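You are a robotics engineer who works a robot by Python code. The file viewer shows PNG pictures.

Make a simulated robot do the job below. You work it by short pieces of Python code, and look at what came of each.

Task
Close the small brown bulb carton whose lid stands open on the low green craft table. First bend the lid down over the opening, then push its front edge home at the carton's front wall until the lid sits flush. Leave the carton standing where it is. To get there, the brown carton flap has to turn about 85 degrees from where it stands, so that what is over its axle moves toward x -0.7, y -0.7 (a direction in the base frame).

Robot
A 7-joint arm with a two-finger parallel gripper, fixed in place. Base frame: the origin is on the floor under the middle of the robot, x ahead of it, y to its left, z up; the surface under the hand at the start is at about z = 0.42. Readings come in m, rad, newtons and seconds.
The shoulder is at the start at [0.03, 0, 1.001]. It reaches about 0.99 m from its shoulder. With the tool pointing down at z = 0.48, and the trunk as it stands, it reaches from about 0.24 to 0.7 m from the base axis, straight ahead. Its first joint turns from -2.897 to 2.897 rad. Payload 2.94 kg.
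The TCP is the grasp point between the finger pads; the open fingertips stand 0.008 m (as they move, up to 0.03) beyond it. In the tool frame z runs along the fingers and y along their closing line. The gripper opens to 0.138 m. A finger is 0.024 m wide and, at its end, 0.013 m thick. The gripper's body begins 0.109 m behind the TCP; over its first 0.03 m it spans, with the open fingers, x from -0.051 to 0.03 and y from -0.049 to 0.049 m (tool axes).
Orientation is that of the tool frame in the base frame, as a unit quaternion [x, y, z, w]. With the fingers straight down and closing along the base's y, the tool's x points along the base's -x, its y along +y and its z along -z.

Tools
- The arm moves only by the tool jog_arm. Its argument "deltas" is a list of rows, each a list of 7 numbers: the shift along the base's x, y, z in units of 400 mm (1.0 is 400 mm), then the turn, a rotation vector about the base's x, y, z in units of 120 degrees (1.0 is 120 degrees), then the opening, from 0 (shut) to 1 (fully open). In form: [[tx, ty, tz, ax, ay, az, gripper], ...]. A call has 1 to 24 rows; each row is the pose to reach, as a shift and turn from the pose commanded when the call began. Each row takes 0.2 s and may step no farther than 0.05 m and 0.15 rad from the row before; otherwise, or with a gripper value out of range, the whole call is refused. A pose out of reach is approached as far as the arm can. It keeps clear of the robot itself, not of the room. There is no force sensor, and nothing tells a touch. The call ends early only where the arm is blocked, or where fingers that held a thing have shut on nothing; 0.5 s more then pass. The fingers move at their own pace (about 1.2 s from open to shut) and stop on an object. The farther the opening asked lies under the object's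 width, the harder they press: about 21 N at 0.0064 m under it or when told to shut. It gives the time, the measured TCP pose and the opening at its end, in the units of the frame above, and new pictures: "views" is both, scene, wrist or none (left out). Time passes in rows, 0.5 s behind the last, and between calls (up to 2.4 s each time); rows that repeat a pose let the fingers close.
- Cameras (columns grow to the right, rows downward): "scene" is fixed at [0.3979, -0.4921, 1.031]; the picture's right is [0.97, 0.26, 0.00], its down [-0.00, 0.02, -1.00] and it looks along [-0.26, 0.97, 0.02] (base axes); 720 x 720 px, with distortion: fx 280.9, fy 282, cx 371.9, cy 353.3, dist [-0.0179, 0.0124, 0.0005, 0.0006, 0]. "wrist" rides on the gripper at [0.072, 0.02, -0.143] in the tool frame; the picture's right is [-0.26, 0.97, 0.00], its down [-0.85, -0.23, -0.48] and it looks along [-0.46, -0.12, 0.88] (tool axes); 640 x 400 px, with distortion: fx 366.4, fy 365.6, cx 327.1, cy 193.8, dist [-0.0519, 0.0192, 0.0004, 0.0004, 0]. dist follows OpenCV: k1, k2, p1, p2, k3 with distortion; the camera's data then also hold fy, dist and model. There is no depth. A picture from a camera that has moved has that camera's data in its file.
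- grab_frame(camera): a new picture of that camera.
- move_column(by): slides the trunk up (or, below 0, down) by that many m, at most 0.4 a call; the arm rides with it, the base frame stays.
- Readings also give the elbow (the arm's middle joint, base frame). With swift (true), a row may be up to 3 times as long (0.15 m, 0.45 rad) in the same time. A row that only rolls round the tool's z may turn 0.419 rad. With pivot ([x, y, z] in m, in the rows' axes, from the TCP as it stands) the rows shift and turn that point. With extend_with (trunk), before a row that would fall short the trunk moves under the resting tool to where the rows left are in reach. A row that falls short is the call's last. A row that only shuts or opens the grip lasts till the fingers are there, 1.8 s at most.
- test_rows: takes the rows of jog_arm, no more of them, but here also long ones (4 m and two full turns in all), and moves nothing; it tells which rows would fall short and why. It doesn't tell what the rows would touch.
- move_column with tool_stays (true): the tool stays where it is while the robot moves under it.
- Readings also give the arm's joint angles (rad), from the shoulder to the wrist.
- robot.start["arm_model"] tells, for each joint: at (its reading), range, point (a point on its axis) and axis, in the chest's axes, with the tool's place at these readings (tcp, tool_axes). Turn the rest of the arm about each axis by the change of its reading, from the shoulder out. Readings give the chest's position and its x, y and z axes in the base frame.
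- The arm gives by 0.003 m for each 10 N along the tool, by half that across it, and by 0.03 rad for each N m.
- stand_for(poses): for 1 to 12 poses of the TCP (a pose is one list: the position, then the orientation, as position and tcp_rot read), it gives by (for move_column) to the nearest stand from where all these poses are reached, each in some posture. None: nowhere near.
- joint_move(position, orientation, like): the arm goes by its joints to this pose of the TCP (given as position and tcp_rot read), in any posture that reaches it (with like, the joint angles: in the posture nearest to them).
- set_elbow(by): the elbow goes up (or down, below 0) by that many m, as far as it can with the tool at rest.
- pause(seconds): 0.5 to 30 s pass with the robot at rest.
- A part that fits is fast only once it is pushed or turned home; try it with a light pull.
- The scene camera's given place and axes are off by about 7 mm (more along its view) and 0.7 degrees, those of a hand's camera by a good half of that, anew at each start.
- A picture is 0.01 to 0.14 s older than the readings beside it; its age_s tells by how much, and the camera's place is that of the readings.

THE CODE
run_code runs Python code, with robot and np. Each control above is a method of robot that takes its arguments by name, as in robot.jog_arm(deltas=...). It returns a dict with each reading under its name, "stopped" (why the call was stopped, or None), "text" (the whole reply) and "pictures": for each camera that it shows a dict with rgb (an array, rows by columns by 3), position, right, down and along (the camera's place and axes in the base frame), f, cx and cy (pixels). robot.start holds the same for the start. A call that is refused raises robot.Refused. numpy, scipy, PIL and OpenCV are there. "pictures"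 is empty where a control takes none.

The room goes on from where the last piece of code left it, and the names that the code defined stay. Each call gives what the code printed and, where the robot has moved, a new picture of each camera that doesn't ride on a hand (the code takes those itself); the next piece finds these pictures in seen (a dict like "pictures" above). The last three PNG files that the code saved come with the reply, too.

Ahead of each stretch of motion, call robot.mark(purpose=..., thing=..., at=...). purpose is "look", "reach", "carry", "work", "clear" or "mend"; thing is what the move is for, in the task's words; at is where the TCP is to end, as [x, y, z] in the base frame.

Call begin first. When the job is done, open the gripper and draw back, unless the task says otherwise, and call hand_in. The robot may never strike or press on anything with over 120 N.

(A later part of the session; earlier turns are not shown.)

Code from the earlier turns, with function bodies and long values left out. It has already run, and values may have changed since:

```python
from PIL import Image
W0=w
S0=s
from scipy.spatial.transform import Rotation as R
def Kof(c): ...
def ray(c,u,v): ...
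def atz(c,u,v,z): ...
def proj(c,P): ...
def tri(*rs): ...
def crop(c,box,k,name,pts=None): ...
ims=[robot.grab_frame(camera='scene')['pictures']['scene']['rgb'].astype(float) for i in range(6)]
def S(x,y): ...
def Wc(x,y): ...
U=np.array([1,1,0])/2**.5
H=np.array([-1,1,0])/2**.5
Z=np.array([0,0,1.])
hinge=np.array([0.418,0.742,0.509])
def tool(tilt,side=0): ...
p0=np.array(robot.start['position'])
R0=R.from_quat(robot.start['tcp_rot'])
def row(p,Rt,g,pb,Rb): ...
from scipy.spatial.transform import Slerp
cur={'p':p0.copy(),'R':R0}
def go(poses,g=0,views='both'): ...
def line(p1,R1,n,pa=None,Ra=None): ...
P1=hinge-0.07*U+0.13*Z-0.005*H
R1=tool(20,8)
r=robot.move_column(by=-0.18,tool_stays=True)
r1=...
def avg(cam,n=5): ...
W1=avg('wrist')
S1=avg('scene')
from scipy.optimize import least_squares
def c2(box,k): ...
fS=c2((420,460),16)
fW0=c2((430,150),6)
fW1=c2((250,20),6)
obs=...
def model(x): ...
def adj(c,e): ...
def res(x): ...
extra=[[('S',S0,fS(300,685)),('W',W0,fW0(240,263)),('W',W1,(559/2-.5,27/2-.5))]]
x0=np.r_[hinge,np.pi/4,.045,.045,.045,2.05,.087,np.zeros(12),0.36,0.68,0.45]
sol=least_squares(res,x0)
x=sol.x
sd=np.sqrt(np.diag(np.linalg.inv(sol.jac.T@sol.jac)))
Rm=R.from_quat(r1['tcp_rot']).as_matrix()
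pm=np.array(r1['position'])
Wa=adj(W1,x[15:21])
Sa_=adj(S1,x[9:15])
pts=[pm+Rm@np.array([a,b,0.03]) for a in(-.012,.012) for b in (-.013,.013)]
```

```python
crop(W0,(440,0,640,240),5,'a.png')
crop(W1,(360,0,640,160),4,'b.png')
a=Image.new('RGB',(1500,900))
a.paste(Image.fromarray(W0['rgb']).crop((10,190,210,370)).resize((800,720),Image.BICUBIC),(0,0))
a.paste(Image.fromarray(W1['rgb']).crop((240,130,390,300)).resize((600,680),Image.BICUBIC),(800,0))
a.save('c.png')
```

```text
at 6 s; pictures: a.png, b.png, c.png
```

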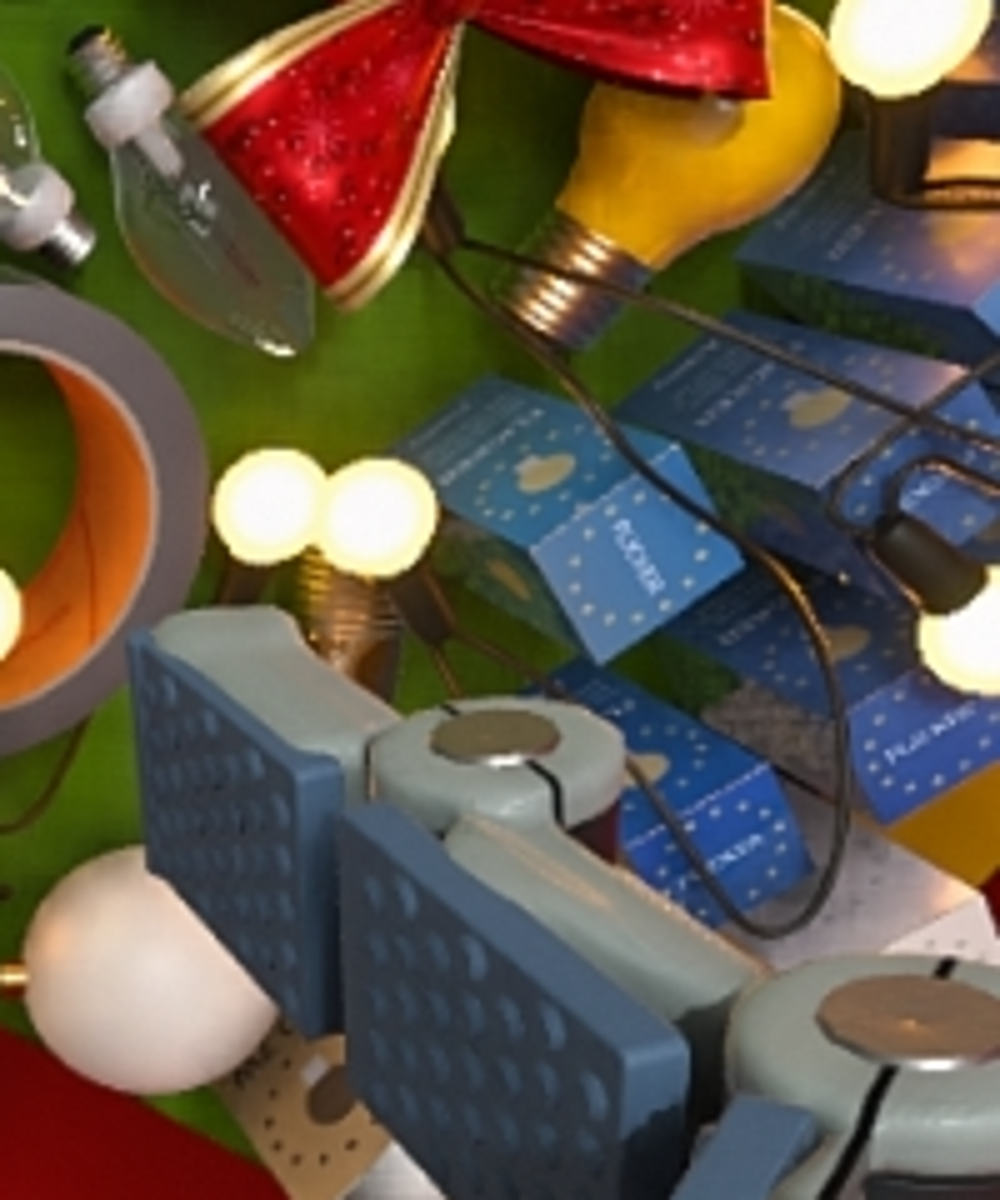

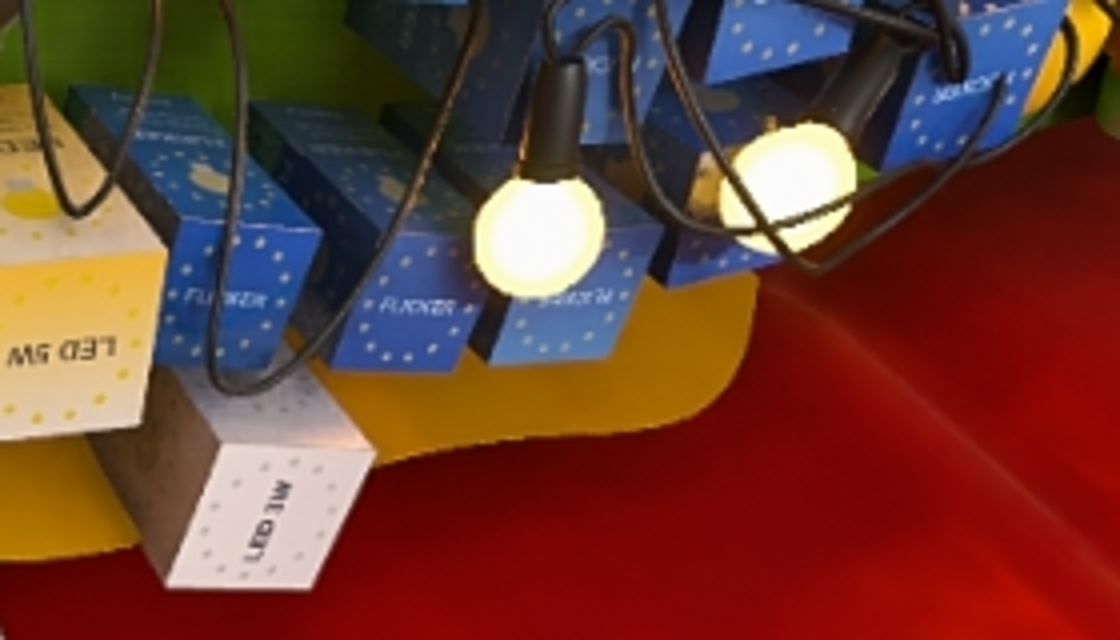

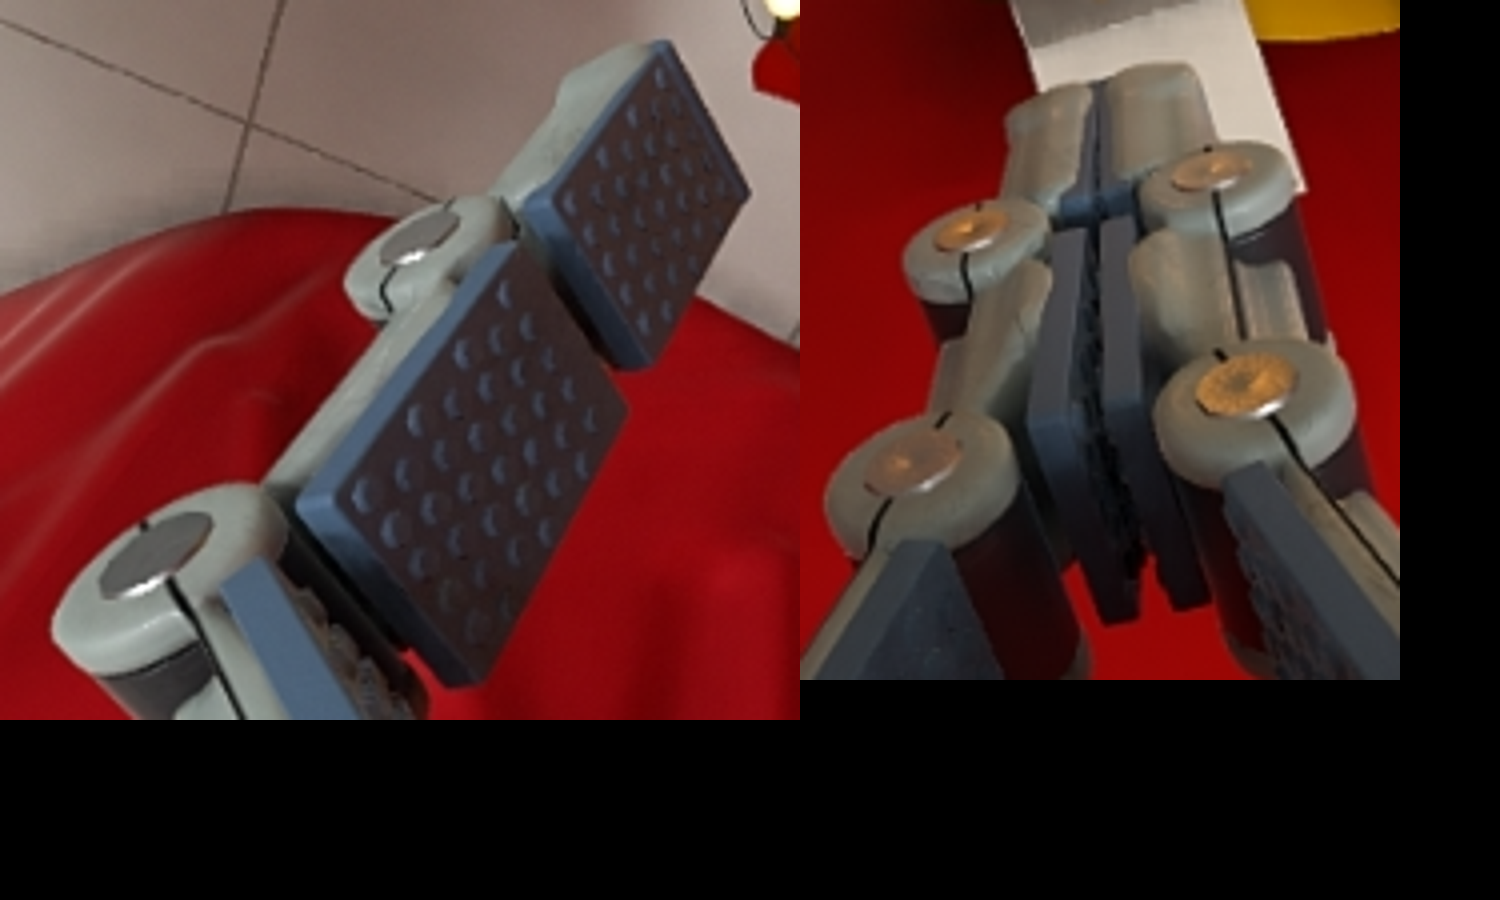

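```python
print(r1['tcp_rot'],r1['position'],robot.start['tcp_rot'])
def intool(c,p,Rm):
    d=dict(c);d['position']=Rm.T@(np.array(c['position'])-p)
    for k in('right','down','along'):d[k]=Rm.T@np.array(c[k])
    return d
CT=intool(W0,p0,R0.as_matrix());CT1=intool(W1,pm,Rm)
for k in('position','right','down','along'):print(k,CT[k].round(4),CT1[k].round(4))
fa=c2((440,0),5);fb=c2((360,0),4);fc=c2((10,190),4);fd=lambda x,y:c2((240,130),4)(x-800,y);fS1=c2((420,440),14);fS9=c2((400,410),9)
obs=[('S',S0,dict(FL=fS(335,372),BL=fS(458,335),FR=fS(465,437),BR=fS(590,397),TL=fS(520,150),TR=fS(655,210),FRb=fS(465,775))),
 ('W',W0,dict(FR=fW0(438,571),BR=fW0(606,664))),
 ('W',W1,dict(FR=fW1(194,465),FL=fW1(543,358),BL=fW1(597,640),BR=fW1(281,738),TL=fW1(702,945)))]
extra=[[('S',S0,fS(300,685)),('W',W0,fW0(240,263)),('W',W1,(559/2-.5,27/2-.5))],
 [('W',W0,fa(770,763)),('W',W1,fb(322,230))],
 [('W',W0,fa(982,893)),('W',W1,fb(376,451)),('S',S0,fS(247,170))],
 [('W',W0,fa(885,828)),('W',W1,fb(330,370))],
 [('W',W0,fW0(438,387)),('W',W1,fW1(315,278))],
 [('W',W0,fW0(416,491)),('W',W1,fW1(261,386))],
 [('W',W0,fW0(448,490)),('W',W1,fW1(320,383))],
 [('W',W0,fW0(482,474)),('W',W1,fW1(381,366))],
 [('S',S0,fS9(224,562)),('W',W1,fb(540,235))],
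 [('S',S0,fS9(161,522)),('W',W1,fb(790,188))],
 [('S',S0,(270+795/5-.5,400+572/5-.5)),('W',W0,(822/2-.5,352/2-.5))],
 [('S',S0,(270+394/5-.5,400+710/5-.5)),('W',W0,(329/2-.5,28/2-.5))],
]
NF=8
def fing(f):
    px,py,pz,dz,mx,my,mz,tz=f
    return [([px,py,pz],fd(1212,170)),([px,-py,pz],fd(970,229)),([px,py+.069,pz-dz],fa(494,735)),([px,-py-.069,pz-dz],fc(419,235)),
            ([mx,my,mz],fd(1247,383)),([mx,-my,mz],fd(912,461)),([mx,my+.069,mz-dz],fa(915,1018)),([mx,-my-.069,mz-dz],fc(155,553)),
            ([.0115,0,tz],fd(1100,80)),([.0115,.069,tz-dz],fa(130,634)),([.0115,-.069,tz-dz],fc(668,40)),([-.0115,-.069,tz-dz],fc(751,193)),([-.0115,.069,tz-dz],fa(146,868))]
def res(x):
    o=[]
    E={'S':x[9:15],'W':x[15:21]};m=model(x)
    for k,c,pts in obs:
        ca=adj(c,E[k])
        for n,uv in pts.items(): o+=list((proj(ca,m[n])[0]-uv)/(0.5 if n!='FRb' else 1.5))
    for i,ob in enumerate(extra):
        for k,c,uv in ob: o+=list((proj(adj(c,E[k]),x[21+NF+3*i:24+NF+3*i])[0]-uv)/0.7)
    ct=adj(CT,E['W'])
    for i,(P,uv) in enumerate(fing(x[21:21+NF])): o+=list((proj(ct,P)[0]-uv)/(0.8 if i<8 else 1.5))
    o.append((x[28]-0.0297)/0.001)
    o+=list(x[9:12]/np.array([.004,.004,.007]))+list(x[12:15]/0.008)+list(x[15:18]/0.0025)+list(x[18:21]/0.005)
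    o.append((x[2]-x[8]-0.42)/0.005)
    return np.array(o)
def fit():
    x0=np.r_[hinge,np.pi/4,.045,.045,.045,2.05,.087,np.zeros(12),.013,.013,-.005,.022,.014,.015,-.04,.03,np.concatenate([tri(*[ray(c,*uv) for k,c,uv in ob])[0] for ob in extra])]
    sol=least_squares(res,x0,loss='soft_l1');x=sol.x
    sd=np.sqrt(np.diag(np.linalg.inv(sol.jac.T@sol.jac)))
    np.set_printoptions(suppress=True,linewidth=160)
    print(x[:9].round(4),np.degrees(x[[3,7]]));print(sd[:9].round(4));print('S',x[9:15].round(4),'W',x[15:21].round(4));print('F',x[21:29].round(4));print(x[29:].reshape(-1,3).round(4));print(sol.fun.round(1))
    for k,v in model(x).items():print(k,v.round(4))
    return x
x=fit()
Sa_=adj(S1,x[9:15])
crop(np.clip(S1['rgb']*1.7,0,255).astype(np.uint8),(420,440,480,510),14,'s1c.png',list(proj(Sa_,pts))+list(proj(Sa_,list(model(x).values()))))
```

```text
[-0.388, 0.903, 0.126, 0.135] [0.372, 0.688, 0.6373] [0.001, 1.0, 0.0, 0.0]
position [ 0.0708  0.0183 -0.1431] [ 0.0723  0.0177 -0.1437]
right [-2.597e-01  9.657e-01 -7.000e-04] [-0.2615  0.9652 -0.0012]
down [-0.8493 -0.2286 -0.4759] [-0.849  -0.2307 -0.4754]
along [-0.4597 -0.123   0.8795] [-0.4591 -0.1231  0.8798]
[0.4134 0.7494 0.4999 0.7816 0.0465 0.0457 0.0476 2.0388 0.0821] [ 44.78025156 116.8130118 ]
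[0.0012 0.0013 0.0028 0.0065 0.0007 0.0006 0.001  0.0546 0.0049]
S [-0.0017  0.0008  0.0001 -0.0049 -0.0019  0.0068] W [ 0.0027 -0.0049 -0.0019  0.0036  0.0052  0.0046]
F [ 0.0129  0.0129 -0.0071  0.0183  0.0126  0.0138 -0.0468  0.0296]
[[0.3586 0.687  0.4382]
 [0.3141 0.8078 0.4837]
 [0.3409 0.8364 0.5099]
 [0.337  0.8343 0.4838]
 [0.38   0.7157 0.466 ]
 [0.3887 0.7077 0.4876]
 [0.3799 0.709  0.5004]
 [0.3718 0.7114 0.5078]
 [0.2898 0.8455 0.4933]
 [0.2534 0.8911 0.4932]
 [0.3219 0.6214 0.4227]
 [0.0689 0.4026 0.4133]]
[-0.1 -0.4  0.3 -0.7 -0.3  0.1  0.1 -0.1 -0.4  0.6 -0.9  0.6  0.  -0.6 -0.6 -0.1 -0.3 -0.6 -0.9  0.1 -0.   0.5  0.2  0.5  0.7 -0.5  0.1  0.3  0.7  0.4 -0.5
  0.6  0.6 -0.1 -0.7 -0.2  0.4  0.4 -0.2 -0.   0.3  0.   0.9  0.1 -0.2 -0.1  0.1  0.2 -0.4  0.   0.2  0.1  6.7 -0.  -0.7 -0.4  7.2  0.  -0.7 -0.4  6.1  0.
 -0.7 -0.4  0.2 -0.   0.  -0.   0.4  0.   0.  -0.   0.1 -0.1 -0.  -0.  -0.5 -0.1  0.1  0.1  0.1 -0.2  0.2  0.  -0.1 -0.  -0.1  0.1  0.1  0.2 -0.2 -0.2 -0.1
  0.4 -0.2 -0.4  0.3  0.2  0.   0.2  0.2 -0.1 -0.2 -0.4  0.8 -0.4 -0.1 -0.4  0.2  0.  -0.6 -0.2  0.9  1.1 -1.9 -0.8  0.7  1.   0.9 -0.4]
BL [0.3971 0.7659 0.4999]
BR [0.4298 0.7329 0.4999]
FL [0.3646 0.7337 0.4999]
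FR [0.3974 0.7007 0.4999]
TL [0.4123 0.7811 0.5424]
TR [0.4451 0.7481 0.5424]
FRb [0.3974 0.7007 0.4178]
at 6 s; pictures: s1c.png
```

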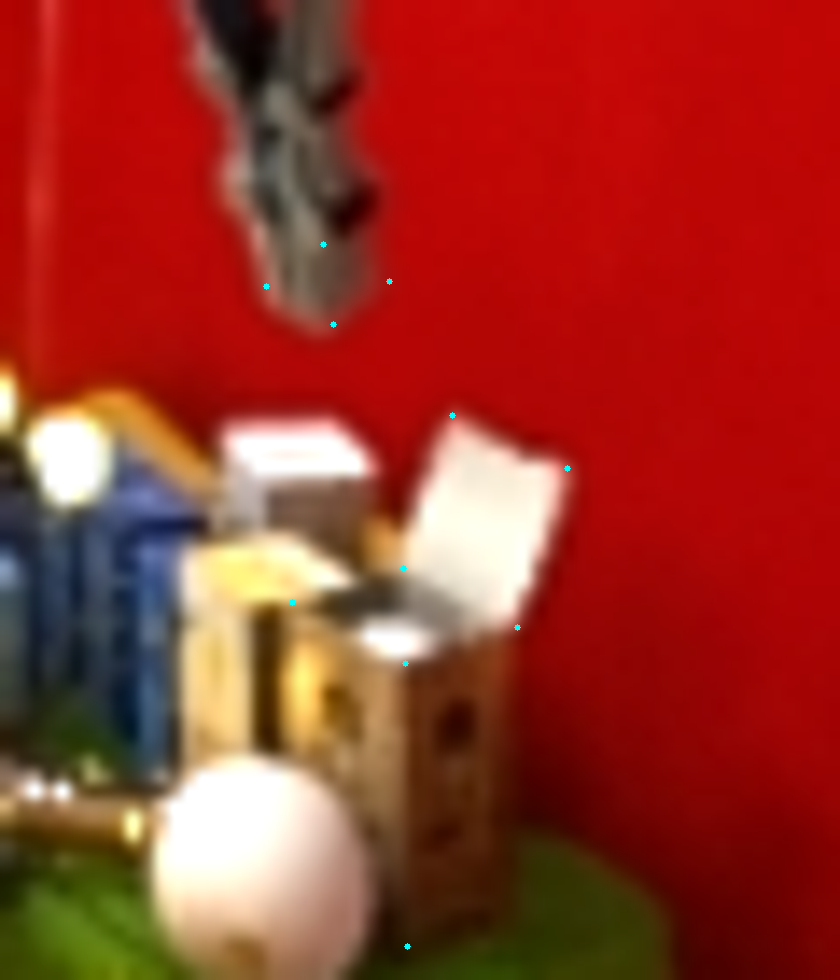

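```python
r=robot.grab_frame(camera='wrist');print({k:v for k,v in r.items() if k!='pictures'})
print({k:v for k,v in r1['pictures']['wrist'].items() if k!='rgb'})
extra[5]=[('W',W0,fW0(416,491)),('W',W1,fW1(216,376))]
extra[6]=[('W',W0,fW0(448,490)),('W',W1,fW1(261,386))]
extra[7]=[('W',W0,fW0(482,474)),('W',W1,fW1(320,383))]
x=fit()
```

```text
{'stopped': None, 'text': 'taken', 'taken': ''}
{'position': array([0.2901, 0.6038, 0.7487]), 'right': array([-0.5361,  0.8179,  0.209 ]), 'down': array([0.6625, 0.2541, 0.7046]), 'along': array([ 0.5231,  0.5163, -0.6781]), 'f': 366.4, 'cx': 327.1, 'cy': 193.8, 'fy': 365.6, 'dist': array([-0.0519,  0.0192,  0.0004,  0.0004,  0.    ]), 'model': 'radial', 'age_s': 0.1}
[0.4136 0.7494 0.4996 0.7802 0.0466 0.0457 0.0477 2.037  0.0819] [ 44.70194969 116.71158039]
[0.0012 0.0013 0.0028 0.0063 0.0007 0.0006 0.001  0.0537 0.005 ]
S [-0.0017  0.0008 -0.0001 -0.005  -0.0017  0.007 ] W [ 0.0028 -0.0049 -0.0016  0.0037  0.0046  0.0049]
F [ 0.0128  0.0129 -0.0068  0.0183  0.0125  0.0138 -0.0465  0.0297]
[[0.3587 0.687  0.4378]
 [0.3142 0.8076 0.4837]
 [0.341  0.8361 0.5099]
 [0.3371 0.834  0.4838]
 [0.3801 0.7157 0.4657]
 [0.3932 0.705  0.4802]
 [0.3889 0.7083 0.4872]
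 [0.3834 0.7132 0.4916]
 [0.29   0.8457 0.493 ]
 [0.2536 0.8914 0.4929]
 [0.3219 0.6212 0.4225]
 [0.0689 0.4026 0.4131]]
[-0.2 -0.4  0.3 -0.7 -0.3  0.1  0.1 -0.  -0.4  0.5 -0.9  0.6  0.  -0.6 -0.1 -0.1  0.1 -0.5 -1.2  0.   0.   0.4  0.2  0.4  0.3 -0.6  0.1  0.3  0.7  0.4 -0.2
  0.5  0.4 -0.2 -0.3 -0.1  0.2  0.2  0.   0.1  0.1 -0.2  0.9  0.   0.   0.  -0.  -0.  -0.1  0.   0.   0.   0.2 -0.  -0.1 -0.1  0.1 -0.  -0.  -0.   0.1  0.
 -0.1 -0.   0.2 -0.   0.  -0.   0.4  0.   0.  -0.   0.1 -0.  -0.  -0.  -0.5 -0.1  0.1  0.1  0.1 -0.2  0.2  0.1 -0.  -0.1 -0.   0.2 -0.   0.2 -0.2 -0.2 -0.
  0.3 -0.1 -0.3  0.3  0.2  0.1  0.   0.1 -0.1 -0.3 -0.3  0.9 -0.5 -0.  -0.4  0.2 -0.  -0.6 -0.2  0.9  1.1 -1.9 -0.6  0.7  0.9  1.  -0.5]
BL [0.3972 0.766  0.4996]
BR [0.43   0.7329 0.4996]
FL [0.3647 0.7339 0.4996]
FR [0.3975 0.7007 0.4996]
TL [0.4125 0.7811 0.5422]
TR [0.4453 0.748  0.5422]
FRb [0.3975 0.7007 0.4177]
at 6 s; pictures: none, as the robot has not moved
```

```python
Wa=adj(W1,x[15:21]);Sa_=adj(S0,x[9:15]);W0a=adj(W0,x[15:21])
hinge=x[:3].copy();print('hinge u,h',hinge@U,hinge@H)
def show(n,p):print(n,p.round(3),'u',round(p@U,3),'h',round(p@H,3))
show('table back',atz(Wa,289,129,0.418));show('table back2',atz(Wa,630,29,0.418))
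for uv in [(225,15),(190,11),(160,2),(80,5)]: show('hem',atz(Wa,*uv,0))
for uv in [(478,612),(500,660),(465,595),(440,570),(420,550)]: show('hemS',atz(Sa_,*uv,0))
o,d=ray(Sa_,423.3,445)
for uv in [(560,79),(590,103),(630,138)]:
    o2,d2=ray(Wa,*uv);t=np.linalg.solve(np.array([d[:2],-d2[:2]]).T,(o2-o)[:2]);show('seam',o2+d2*t[1])
EDGE=np.array([0.012,0,0.03])
def poseE(eu,ez,tilt,side,eh=0.):
    Rt=tool(tilt,side);return hinge+eu*U+ez*Z+eh*H-Rt.apply(EDGE),Rt
ps=[poseE(.014,.062,37,15,-.004),poseE(.036,.03,37,15,.003),poseE(-.042,0,25,5)]
print(robot.test_rows(deltas=[row(p,Rt,0,cur['p'],cur['R']) for p,Rt in ps])['text'])
for p,Rt in ps: print(np.linalg.norm(p-Rt.apply([0,0,.272])-[.03,0,.82]))
```

```text
hinge u,h 0.8224040493643622 0.23747313410570228
table back [0.466 0.759 0.418] u 0.866 h 0.207
table back2 [0.185 1.043 0.418] u 0.869 h 0.607
hem [0.517 0.716 0.   ] u 0.871 h 0.141
hem [0.54  0.657 0.   ] u 0.846 h 0.083
hem [0.549 0.606 0.   ] u 0.817 h 0.04
hem [0.617 0.49  0.   ] u 0.783 h -0.089
hemS [0.508 0.724 0.   ] u 0.871 h 0.153
hemS [0.559 0.557 0.   ] u 0.79 h -0.002
hemS [0.462 0.795 0.   ] u 0.889 h 0.235
hemS [0.354 0.914 0.   ] u 0.897 h 0.396
hemS [0.248 1.032 0.   ] u 0.905 h 0.555
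seam [0.26  1.156 0.312] u 1.001 h 0.633
seam [0.262 1.122 0.403] u 0.979 h 0.608
seam [0.269 1.043 0.52 ] u 0.927 h 0.547
every row is in reach
0.6730363007896307
0.6976659085976108
0.6849545403955312
at 6 s; pictures: scene
```

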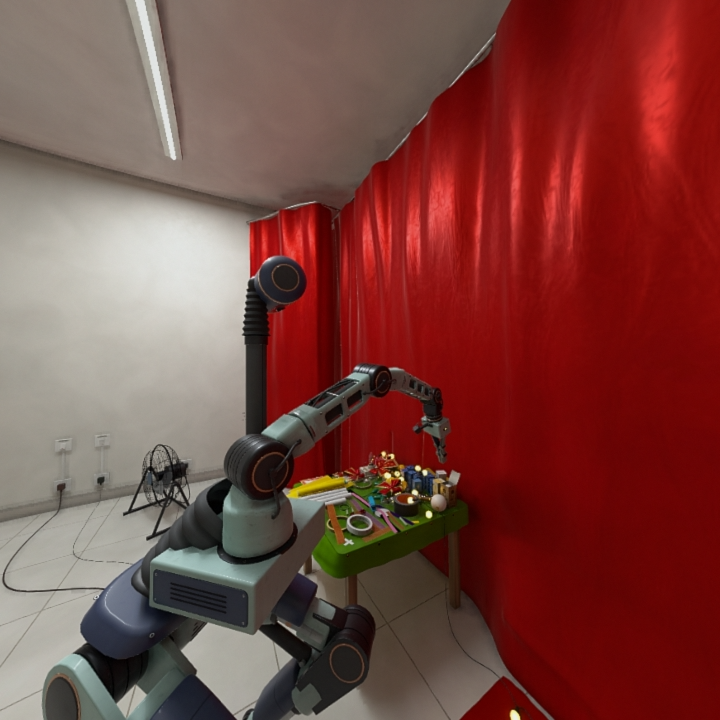

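```python
P2,R2=poseE(.014,.062,37,15,-.004)
robot.mark(purpose='reach',thing='lid of the small brown bulb carton',at=[float(v) for v in P2])
r2=go(line(P2,R2,7),0)
W2=avg('wrist');S2=avg('scene')
Wa=adj(W2,x[15:21])
crop(W2,(0,0,640,400),2,'w2.png')
crop(W2,(240,0,420,180),6,'w2c.png',proj(Wa,list(model(x).values())))
crop(np.clip(S2['rgb']*1.7,0,255).astype(np.uint8),(420,440,480,510),14,'s2c.png')
```

```text
t: 7.6
position: [0.425, 0.7444, 0.5911]
tcp_rot: [-0.399, 0.853, 0.233, 0.243]
gripper_width: 0.0
joint angles: [-0.976, 1.176, 0.185, 0.869, -0.082, 0.426, 0.173]
elbow: [0.2174, 0.2907, 0.9275]
joints allow a turn about the tool's z of: [3.316, -3.665]
trunk travel left (down, up): [-0.042, 0.412]
chest position: [-0.0004, 0.0011, 0.8207]
chest axes: [[1.0, 0.0, 0.0], [0.0, 1.0, 0.0001], [0.0, -0.0001, 1.0]]
err mm [-1.3 -1.1 -0.9] deg [-0.21 -0.07  0.04]
at 8 s; pictures: scene, w2.png, w2c.png, s2c.png
```

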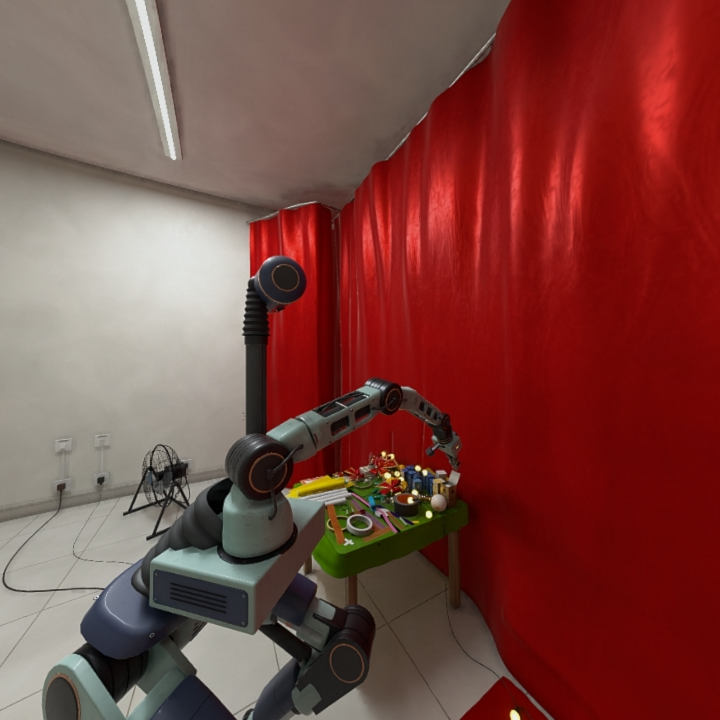

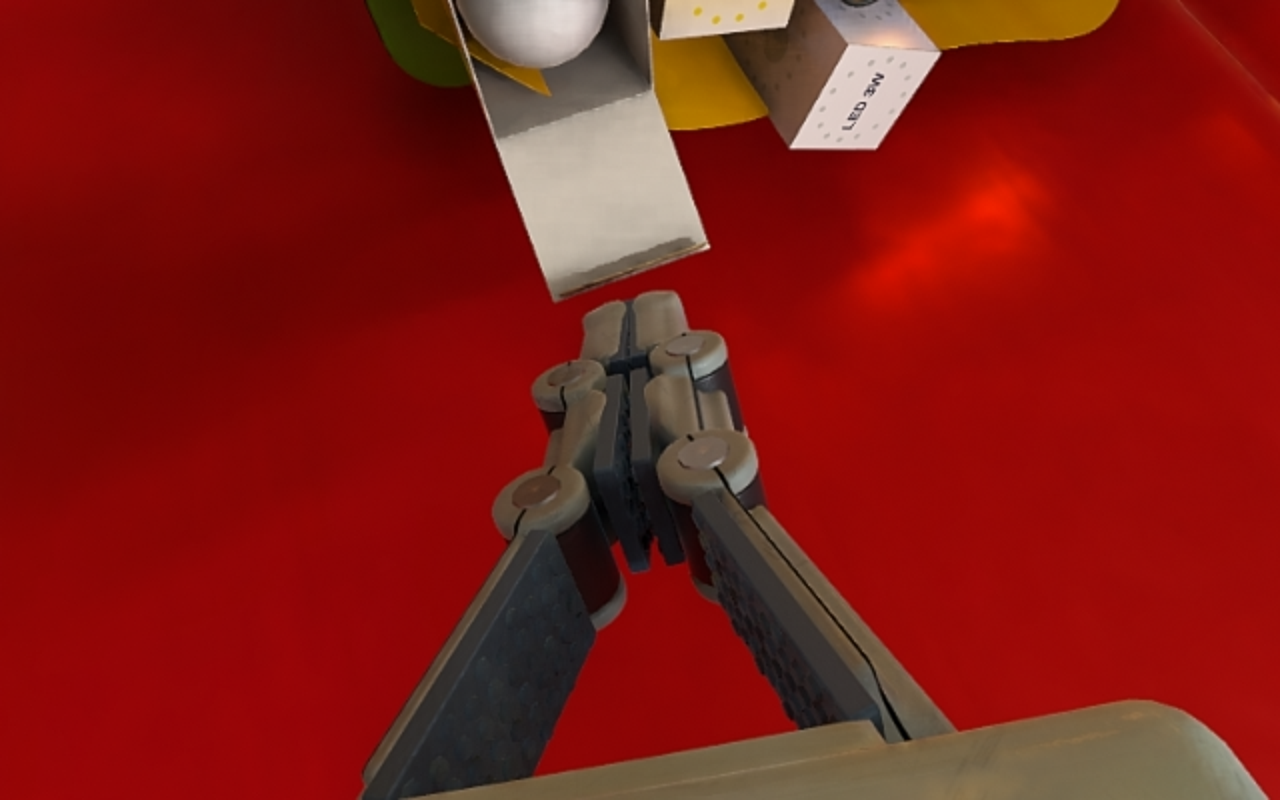

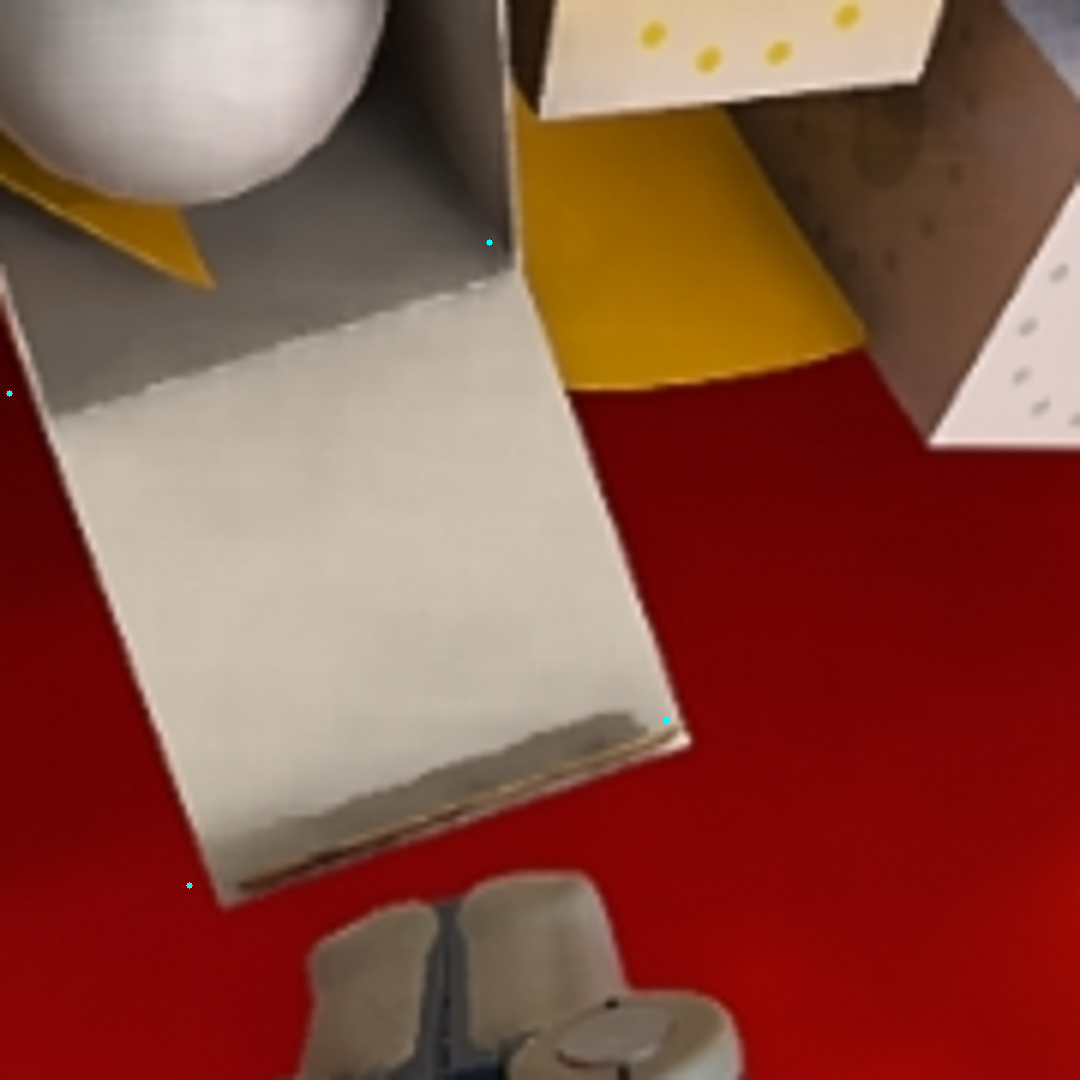

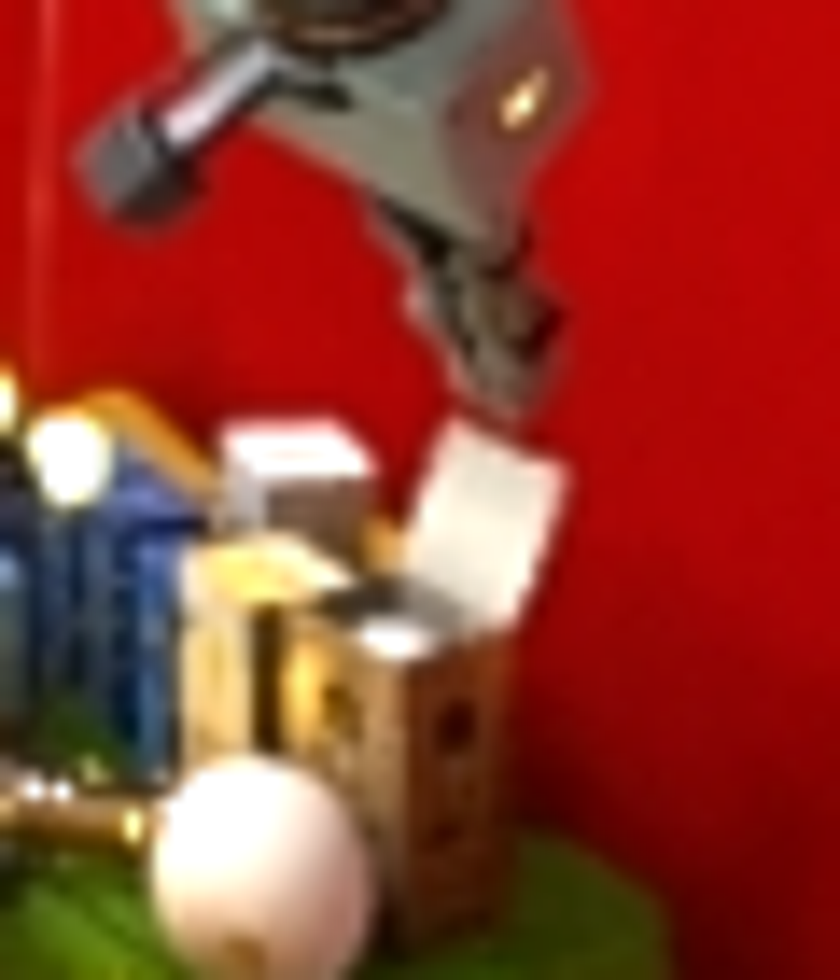

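```python
fW2=c2((240,0),6);f2=c2((0,0),2)
obs.append(('W',W2,dict(BL=fW2(523,270),BR=fW2(47,425),TL=fW2(692,742),TR=fW2(224,910))))
extra[2].append(('W',W2,f2(941,52)))
extra+= [[('W',W1,fb(166,588)),('W',W2,fW2(927,447))],
 [('W',W1,fb(312,590)),('W',W2,f2(877,150))],
 [('W',W1,fb(221,444)),('W',W2,f2(849,43))],
 [('W',W1,fW1(602,548)),('W',W2,fW2(539,120))],
 [('W',W1,fW1(400,660)),('W',W2,fW2(216,292))]]
x=fit()
CT2=intool(W2,np.array(r2['position']),R.from_quat(r2['tcp_rot']).as_matrix())
for k in('position','right','down','along'):print(k,CT[k].round(4),CT1[k].round(4),CT2[k].round(4))
def FK(q,chest):
    m=robot.start['arm_model'];T=np.eye(4)
    for qi,a,p,ax in zip(q,m['at'],m['point'],m['axis']):
        Ri=R.from_rotvec(np.array(ax)/np.linalg.norm(ax)*(qi-a)).as_matrix();Ti=np.eye(4);Ti[:3,:3]=Ri;Ti[:3,3]=np.array(p)-Ri@p;T=T@Ti
    return T[:3,:3]@m['tcp']+T[:3,3]+chest
print(FK(r2['joint angles'],np.array(r2['chest position'])),r2['position'])
```

```text
[0.4092 0.7449 0.5127 0.7893 0.0442 0.0448 0.0445 2.083  0.0899] [ 45.2226932  119.34556307]
[0.0009 0.001  0.0014 0.0049 0.0005 0.0005 0.0007 0.0377 0.005 ]
S [-0.0011  0.0012  0.014  -0.0032 -0.0039  0.0017] W [ 0.0023 -0.0056 -0.0037 -0.0084  0.0076  0.0067]
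F [ 0.013   0.0129 -0.0093  0.018   0.0132  0.0138 -0.0491  0.0272]
[[0.3576 0.6853 0.4496]
 [0.3149 0.8051 0.4911]
 [0.341  0.833  0.5179]
 [0.3375 0.8312 0.4915]
 [0.3782 0.713  0.4771]
 [0.3903 0.7021 0.4921]
 [0.3863 0.7054 0.4987]
 [0.381  0.7103 0.5026]
 [0.2908 0.8358 0.507 ]
 [0.256  0.8794 0.5072]
 [0.321  0.6202 0.4348]
 [0.0729 0.4059 0.4224]
 [0.3876 0.8101 0.5209]
 [0.3739 0.8439 0.521 ]
 [0.3539 0.7948 0.522 ]
 [0.3811 0.7513 0.5134]
 [0.4078 0.7369 0.5115]]
[-0.2 -0.8  0.1 -0.9 -0.9 -0.6 -0.6 -0.7 -0.3  1.7 -1.3  1.5 -0.2  0.7 -0.3  0.3  0.3 -0.9  0.3  0.3 -0.1 -0.1  1.3  0.9  3.2  0.4  0.6 -0.5 -1.1 -0.6 -1.6
 -0.  -0.2  0.5 -0.1  0.2  1.1  0.5  0.2  0.6  0.2 -0.4 -0.8 -0.2  0.4  0.5 -0.3  0.3  1.   0.7  1.7  1.  -0.1 -0.5 -0.4 -0.2  0.3  0.4 -0.3  0.   0.2  0.1
 -0.1  0.   0.1  0.  -0.4 -0.   0.2  0.1 -0.4 -0.   0.2  0.2  0.9 -0.1  0.  -0.1  1.3 -0.   0.1 -0.1  0.3 -0.1 -0.1 -0.1  0.2  0.  -0.  -0.  -0.   0.1  0.
 -0.  -0.1  0.6  0.1 -0.4 -0.   0.2  0.  -0.1 -0.1  0.6  0.  -0.3  0.2 -0.4 -0.1  0.2 -0.  -0.4  0.1 -0.1  0.  -0.   0.1  0.4 -0.1  0.1 -0.3 -0.3  0.1  0.2
  0.1 -0.1  0.1 -0.2  0.1 -0.3  0.  -0.3 -0.3 -0.8  0.8 -1.  -2.5 -0.3  0.3  2.  -0.4 -0.5  0.2  0.9 -2.2 -1.5 -1.7  1.5  1.3  0.6]
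BL [0.3935 0.7605 0.5127]
BR [0.4249 0.7293 0.5127]
FL [0.3619 0.7286 0.5127]
FR [0.3933 0.6975 0.5127]
TL [0.4089 0.7759 0.5515]
TR [0.4403 0.7448 0.5515]
FRb [0.3933 0.6975 0.4228]
position [ 0.0708  0.0183 -0.1431] [ 0.0723  0.0177 -0.1437] [ 0.0728  0.0188 -0.1434]
right [-0.2597  0.9657 -0.0007] [-0.2615  0.9652 -0.0012] [-0.2614  0.9653 -0.0007]
down [-0.8493 -0.2286 -0.4759] [-0.849  -0.2307 -0.4754] [-0.8489 -0.2303 -0.4755]
along [-0.4597 -0.123   0.8795] [-0.4591 -0.1231  0.8798] [-0.4592 -0.1237  0.8797]
[0.42456108 0.74652036 0.59234728] [0.425, 0.7444, 0.5911]
at 8 s; pictures: none, as the robot has not moved
```

```python
S0a=dict(S0);S0a['rgb']=np.mean(ims,0).astype(np.uint8)
TP=[(S0a,p0,R0),(S1,np.array(r1['position']),R.from_quat(r1['tcp_rot'])),(S2,np.array(r2['position']),R.from_quat(r2['tcp_rot']))]
a=Image.new('RGB',(1800,1100))
boxes=[(360,385,410,475),(408,400,458,490),(420,420,470,510)]
for i,((c,p,Rt),b) in enumerate(zip(TP,boxes)):
    g=np.clip((c['rgb'][...,1]/255.)**0.7*330,0,255).astype(np.uint8)
    a.paste(Image.fromarray(g).crop(b).resize((600,1080),Image.BICUBIC).convert('RGB'),(600*i,0))
a.save('a.png')
g=np.clip((S0a['rgb'][...,1]/255.)**0.8*330,0,255).astype(np.uint8)
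Image.fromarray(g).crop((420,460,480,520)).resize((960,960),Image.BICUBIC).save('b.png')
```

```text
at 8 s; pictures: a.png, b.png
```

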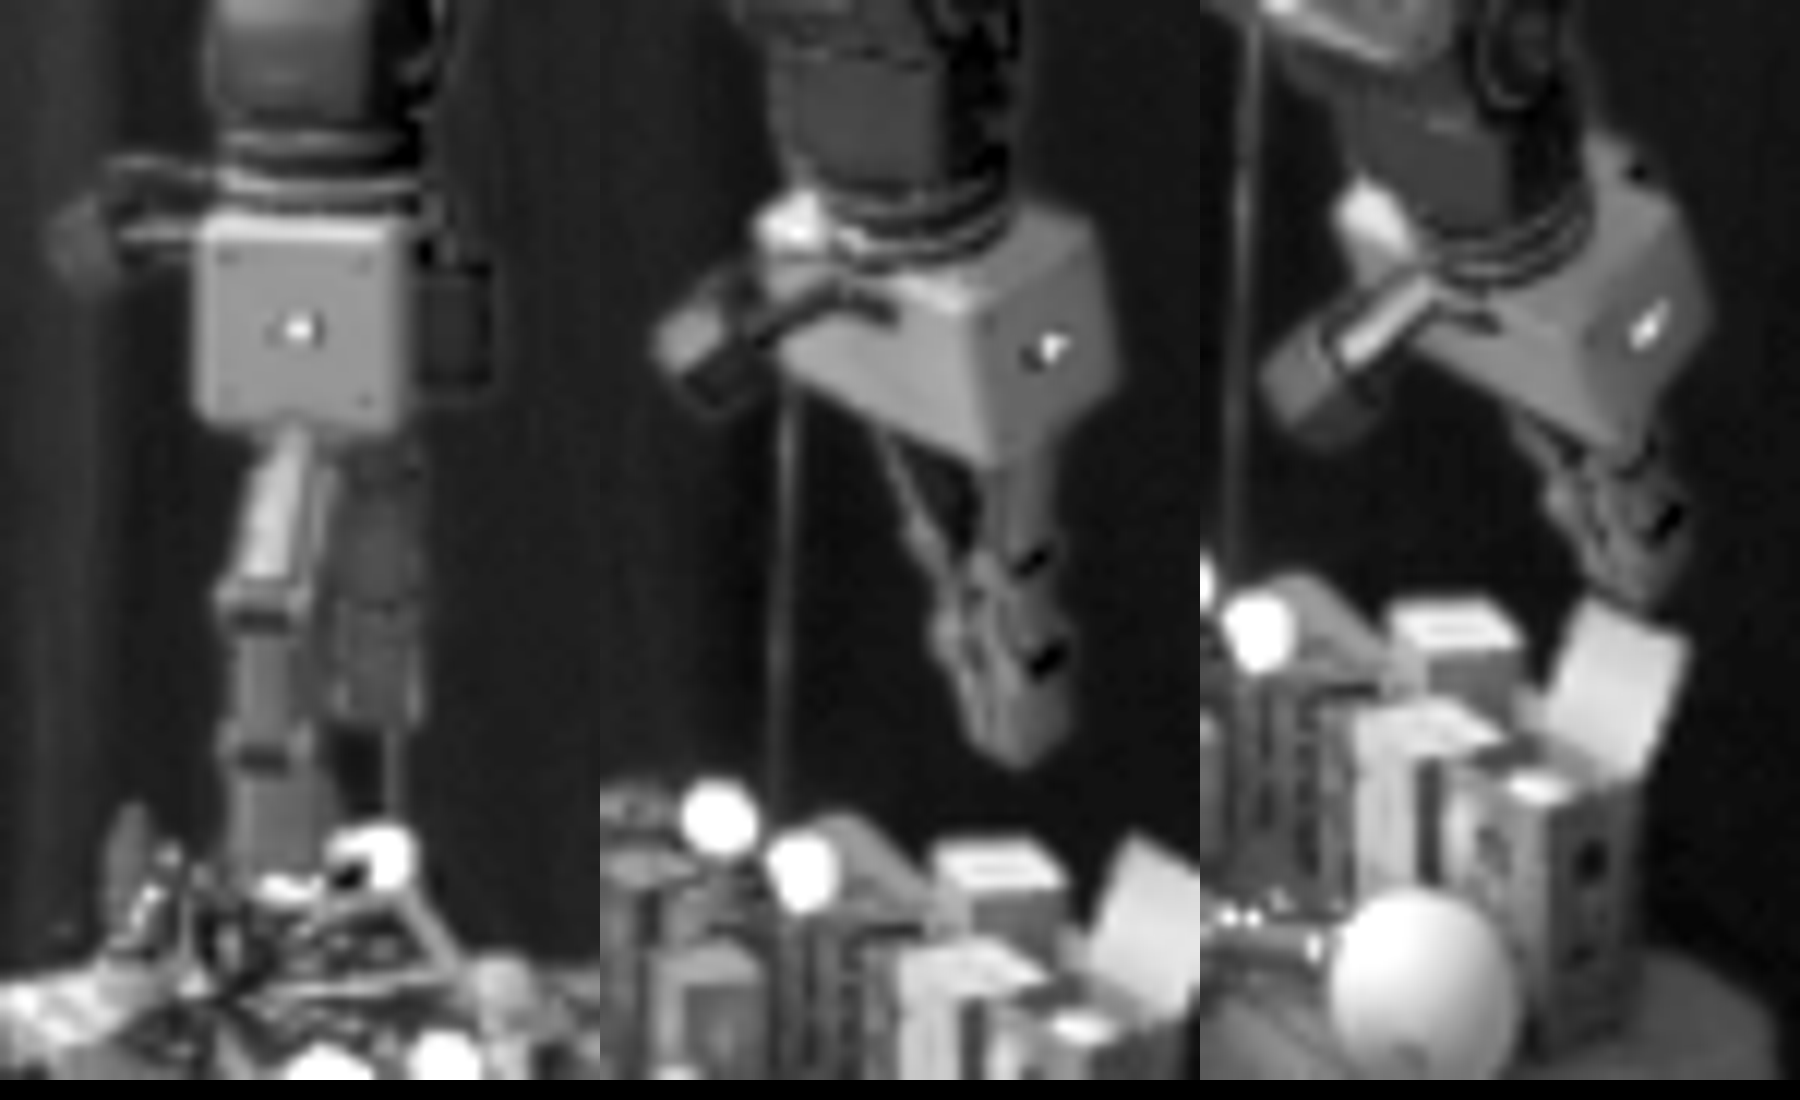

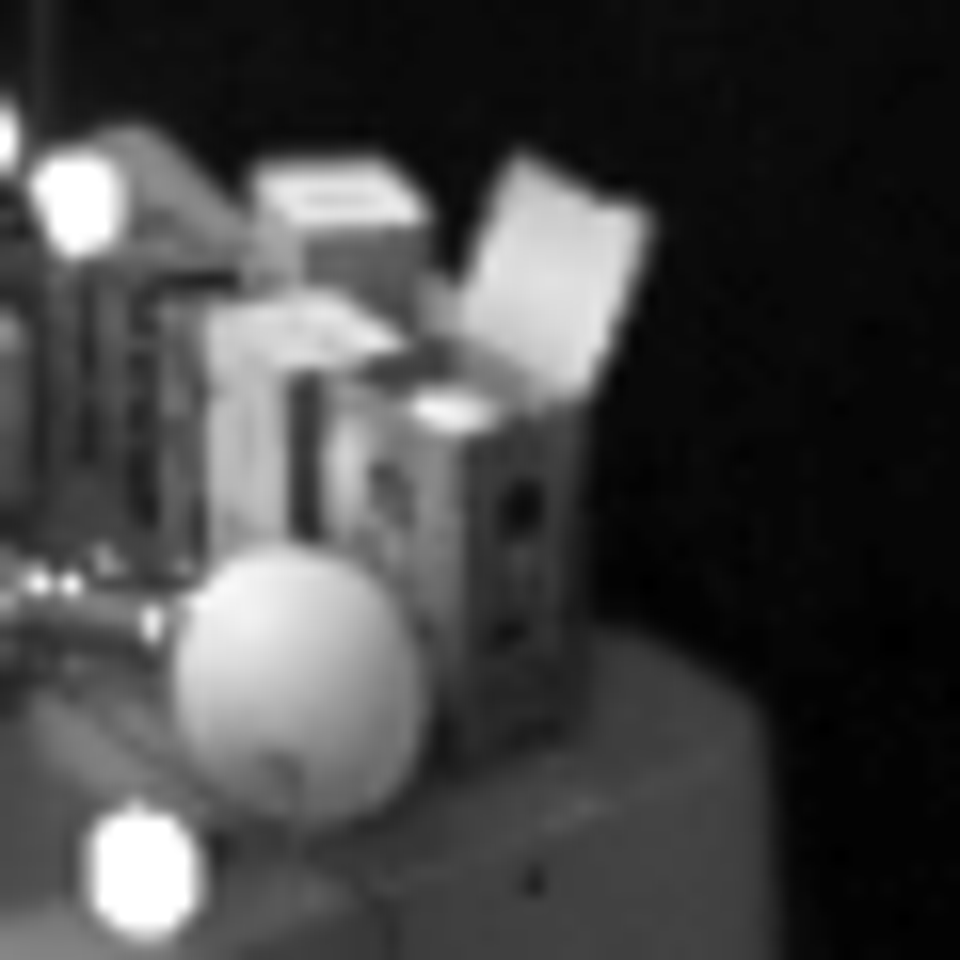

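```python
g0,g1,g2=[c2(b,12) for b in boxes]
Wl=[W0,W1,W2]
NX=29+18+5
def res2(x,sp=0.0008,sr=0.002):
    o=[];E={'S':x[9:15],'W':x[15:21]};m=model(x);f=x[21:29];dz=f[3];tz=f[7]
    N=x[29:47].reshape(3,6);G=x[47:52]
    cams={}
    for i,w in enumerate(Wl):
        c=adj(w,E['W']);Rn=R.from_rotvec(N[i,3:]);p=TP[i][1]
        c['position']=p+N[i,:3]+Rn.apply(c['position']-p)
        for k in('right','down','along'):c[k]=Rn.apply(c[k])
        cams[id(w)]=c
    sc=adj(S0,E['S']);cams[id(S0)]=sc
    for k,c,pts in obs:
        for n,uv in pts.items(): o+=list((proj(cams[id(c)],m[n])[0]-uv)/(0.5 if n!='FRb' else 1.))
    for i,ob in enumerate(extra):
        for k,c,uv in ob: o+=list((proj(cams[id(c)],x[NX+3*i:NX+3+3*i])[0]-uv)/0.5)
    ct=adj(CTm,E['W'])
    for i,(P,uv) in enumerate(fing(f)): o+=list((proj(ct,P)[0]-uv)/(0.6 if i<8 else 1.2))
    led=[0,G[0],G[1]];kn=np.array([0,G[2],G[3]])
    for i,P,uv,s in [(0,led,g0(299,328),.4),(1,led,g1(449,348),.4),(2,led,g2(448,327),.4),
        (0,kn+[0,-.069,-dz],g0(263,758),.5),(1,kn,g1(446,659),.5),(2,kn,g2(466,521),.5),
        (1,[.0105,-.0115,tz-.001],g1(418,768),.5),(2,[.0105,-.0115,tz-.001],g2(437,600),.5),(0,[0,.069,tz-dz],g0(378,728),.6)]:
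        Pw=TP[i][1]+N[i,:3]+(R.from_rotvec(N[i,3:])*TP[i][2]).apply(P);o+=list((proj(sc,Pw)[0]-uv)/s)
    o.append(G[4]);o.append((tz-dz-0.008)/0.001);o.append((x[5]-x[6])/0.0007)
    o+=list((N[:,:3]/sp).ravel())+list((N[:,3:]/sr).ravel())
    o+=list(x[9:12]/np.array([.004,.004,.007]))+list(x[12:15]/0.008)+list(x[15:18]/0.003)+list(x[18:21]/0.005)
    o.append((x[2]-x[8]-0.42)/0.005)
    return np.array(o)
CTm=dict(CT1);CTm['position']=np.mean([c['position'] for c in(CT,CT1,CT2)],0)
def fit2(**k):
    x0=np.r_[x[:29],np.zeros(18),-.07,-.14,-.021,-.01,0,np.concatenate([tri(*[ray(c,*uv) for k_,c,uv in ob])[0] for ob in extra])]
    sol=least_squares(res2,x0,kwargs=k,x_scale='jac');y=sol.x
    sd=np.sqrt(np.diag(np.linalg.inv(sol.jac.T@sol.jac)))
    print(k,'cost',sol.cost);print(y[:9].round(4),np.degrees(y[[3,7]]));print(sd[:9].round(4));print('S',y[9:15].round(4),'W',y[15:21].round(4));print('F',y[21:29].round(4),y[47:52].round(4));print(y[29:47].reshape(3,6).round(4))
    m=model(y);N=y[29:47].reshape(3,6)
    Rt=R.from_rotvec(N[2,3:])*TP[2][2]
    print('lid tip in tool',Rt.inv().apply((m['TL']+m['TR'])/2-TP[2][1]-N[2,:3]).round(4),'hinge as read',(y[:3]-N[2,:3]).round(4))
    return y,sol
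y,sol=fit2();print(sol.fun.round(1))
y2,_=fit2(sp=0.002,sr=0.005)
```

```text
{} cost 23.32539240067622
[0.4131 0.7496 0.5066 0.7872 0.0463 0.0459 0.0466 2.0755 0.0859] [ 45.10585163 118.91796973]
[0.001  0.0012 0.0016 0.0048 0.0004 0.0004 0.0005 0.0277 0.0033]
S [-0.0004 -0.0017  0.003  -0.0025 -0.0005  0.0087] W [ 0.0025 -0.0033 -0.0044 -0.0019  0.0084  0.0035]
F [ 0.0132  0.0129 -0.0108  0.0181  0.0131  0.0138 -0.0505  0.0261] [-0.0487 -0.1434 -0.0201 -0.0115 -0.    ]
[[ 0.      0.0001 -0.0004  0.0003  0.0002  0.0003]
 [-0.      0.0007  0.0005  0.0014  0.0001  0.0005]
 [ 0.     -0.0008 -0.0002 -0.0004  0.0001 -0.0004]]
lid tip in tool [0.0114 0.0006 0.0476] hinge as read [0.4131 0.7504 0.5068]
[-0.8 -0.4 -0.3 -0.8 -0.8  0.  -0.4 -0.3 -0.7  1.1 -1.1  1.  -0.2  0.1 -0.4 -0.1  0.5 -0.6 -1.3  0.3  0.   0.1  0.6  0.8  1.   0.2  0.2  0.5 -0.3  0.2 -0.4
 -0.4  0.   0.4 -0.  -0.8  0.7  0.5 -0.   0.6  0.4 -0.3 -0.3 -0.1  0.2  0.2  0.1  0.2 -0.1 -0.2  0.8  0.5  0.1 -0.   0.2  0.1 -0.1 -0.2 -0.1  0.   0.   0.
  0.3 -0.  -0.2 -0.1 -0.   0.   0.   0.   0.   0.  -0.  -0.  -0.2  0.  -0.   0.   0.1 -0.   0.  -0.   0.1 -0.1 -0.  -0.   0.4  0.1 -0.1 -0.1  0.  -0.  -0.
  0.  -0.1  0.5  0.1 -0.3  0.1 -0.8 -0.1  0.5  0.  -0.  -0.   0.   0.1 -0.3 -0.1  0.2  0.2 -0.3  0.2  0.1 -0.2 -0.1 -0.2  0.3  0.2  0.3  0.1 -0.2 -0.2  0.1
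 -0.3 -0.2  0.3  0.3 -0.2  0.2  0.4 -0.2 -0.1 -0.6  0.7 -0.7 -0.8  0.  -0.5 -0.3  0.1  0.5  0.9 -0.7  0.   0.3 -0.2  1.2  0.9 -1.7  2.2 -0.  -0.2 -1.1 -0.
  0.  -0.9  0.   0.1 -0.5 -0.   0.8  0.7  0.  -1.  -0.2  0.2  0.1  0.2  0.7  0.1  0.3 -0.2  0.  -0.2 -0.1 -0.4  0.4 -0.3 -0.1  1.1  0.8 -1.1 -1.5 -0.4  1.7
  0.7  0.1]
{'sp': 0.002, 'sr': 0.005} cost 21.19192629484372
[0.4133 0.7501 0.5061 0.7858 0.0464 0.046  0.0467 2.0745 0.0856] [ 45.02588755 118.8594398 ]
[0.0016 0.0017 0.0021 0.0056 0.0004 0.0005 0.0005 0.0285 0.0033]
S [-0.0001 -0.0014  0.0029 -0.0026 -0.001   0.0077] W [ 0.0026 -0.0033 -0.004  -0.0016  0.0077  0.0036]
F [ 0.0131  0.0129 -0.0104  0.0181  0.013   0.0138 -0.0502  0.0264] [-0.0491 -0.1437 -0.0205 -0.0118  0.    ]
[[ 0.0002  0.0002 -0.001   0.0029  0.      0.0005]
 [-0.      0.0006  0.0006  0.0042  0.0002  0.0014]
 [-0.0001 -0.001   0.     -0.0004  0.0006 -0.0016]]
lid tip in tool [0.0112 0.0005 0.0485] hinge as read [0.4135 0.7511 0.5061]
at 8 s; pictures: none, as the robot has not moved
```

```python
x=y.copy()
hinge=np.array([0.4141,0.7513,0.5076]);L=0.0464
EDGE=np.array([0.012,0,0.0262])
def Eof(p,Rt):
    e=np.array(p)+Rt.apply(EDGE)-hinge;return np.array([e@U,e@Z,e@H])
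e0=Eof(cur['p'],cur['R']);print(e0)
e3=np.array([0.0338,0.032,0.001]);e1=np.array([0.021,0.0545,-0.003])
ps=[]
for i in range(1,7):
    t=i/6;s=t*t*(3-2*t);e=(1-s)**2*e0+2*s*(1-s)*e1+s*s*e3;ps.append(poseE(e[0],e[1],37,15,e[2]))
robot.mark(purpose='reach',thing='lid of the small brown bulb carton',at=[float(v) for v in ps[-1][0]])
r3=go(ps,0)
W3=avg('wrist');S3=avg('scene')
crop(W3,(220,20,400,200),6,'w3c.png',proj(adj(W3,x[15:21]),list(model(x).values())))
crop(np.clip(S3['rgb']*1.7,0,255).astype(np.uint8),(420,440,490,515),13,'s3c.png')
```

```text
[ 0.01013283  0.05692297 -0.00594678]
t: 9.3
position: [0.4372, 0.7673, 0.5652]
tcp_rot: [-0.4, 0.853, 0.233, 0.242]
gripper_width: 0.0
joint angles: [-0.998, 1.354, 0.19, 0.579, -0.082, 0.538, 0.155]
elbow: [0.2199, 0.3024, 0.8661]
joints allow a turn about the tool's z of: [3.142, -3.491]
trunk travel left (down, up): [-0.042, 0.412]
chest position: [-0.0004, 0.0011, 0.8207]
chest axes: [[1.0, 0.0, 0.0], [0.0, 1.0, 0.0], [0.0, 0.0, 1.0]]
err mm [-0.9  0.2 -1.8] deg [-0.29 -0.    0.16]
at 9 s; pictures: scene, w3c.png, s3c.png
```

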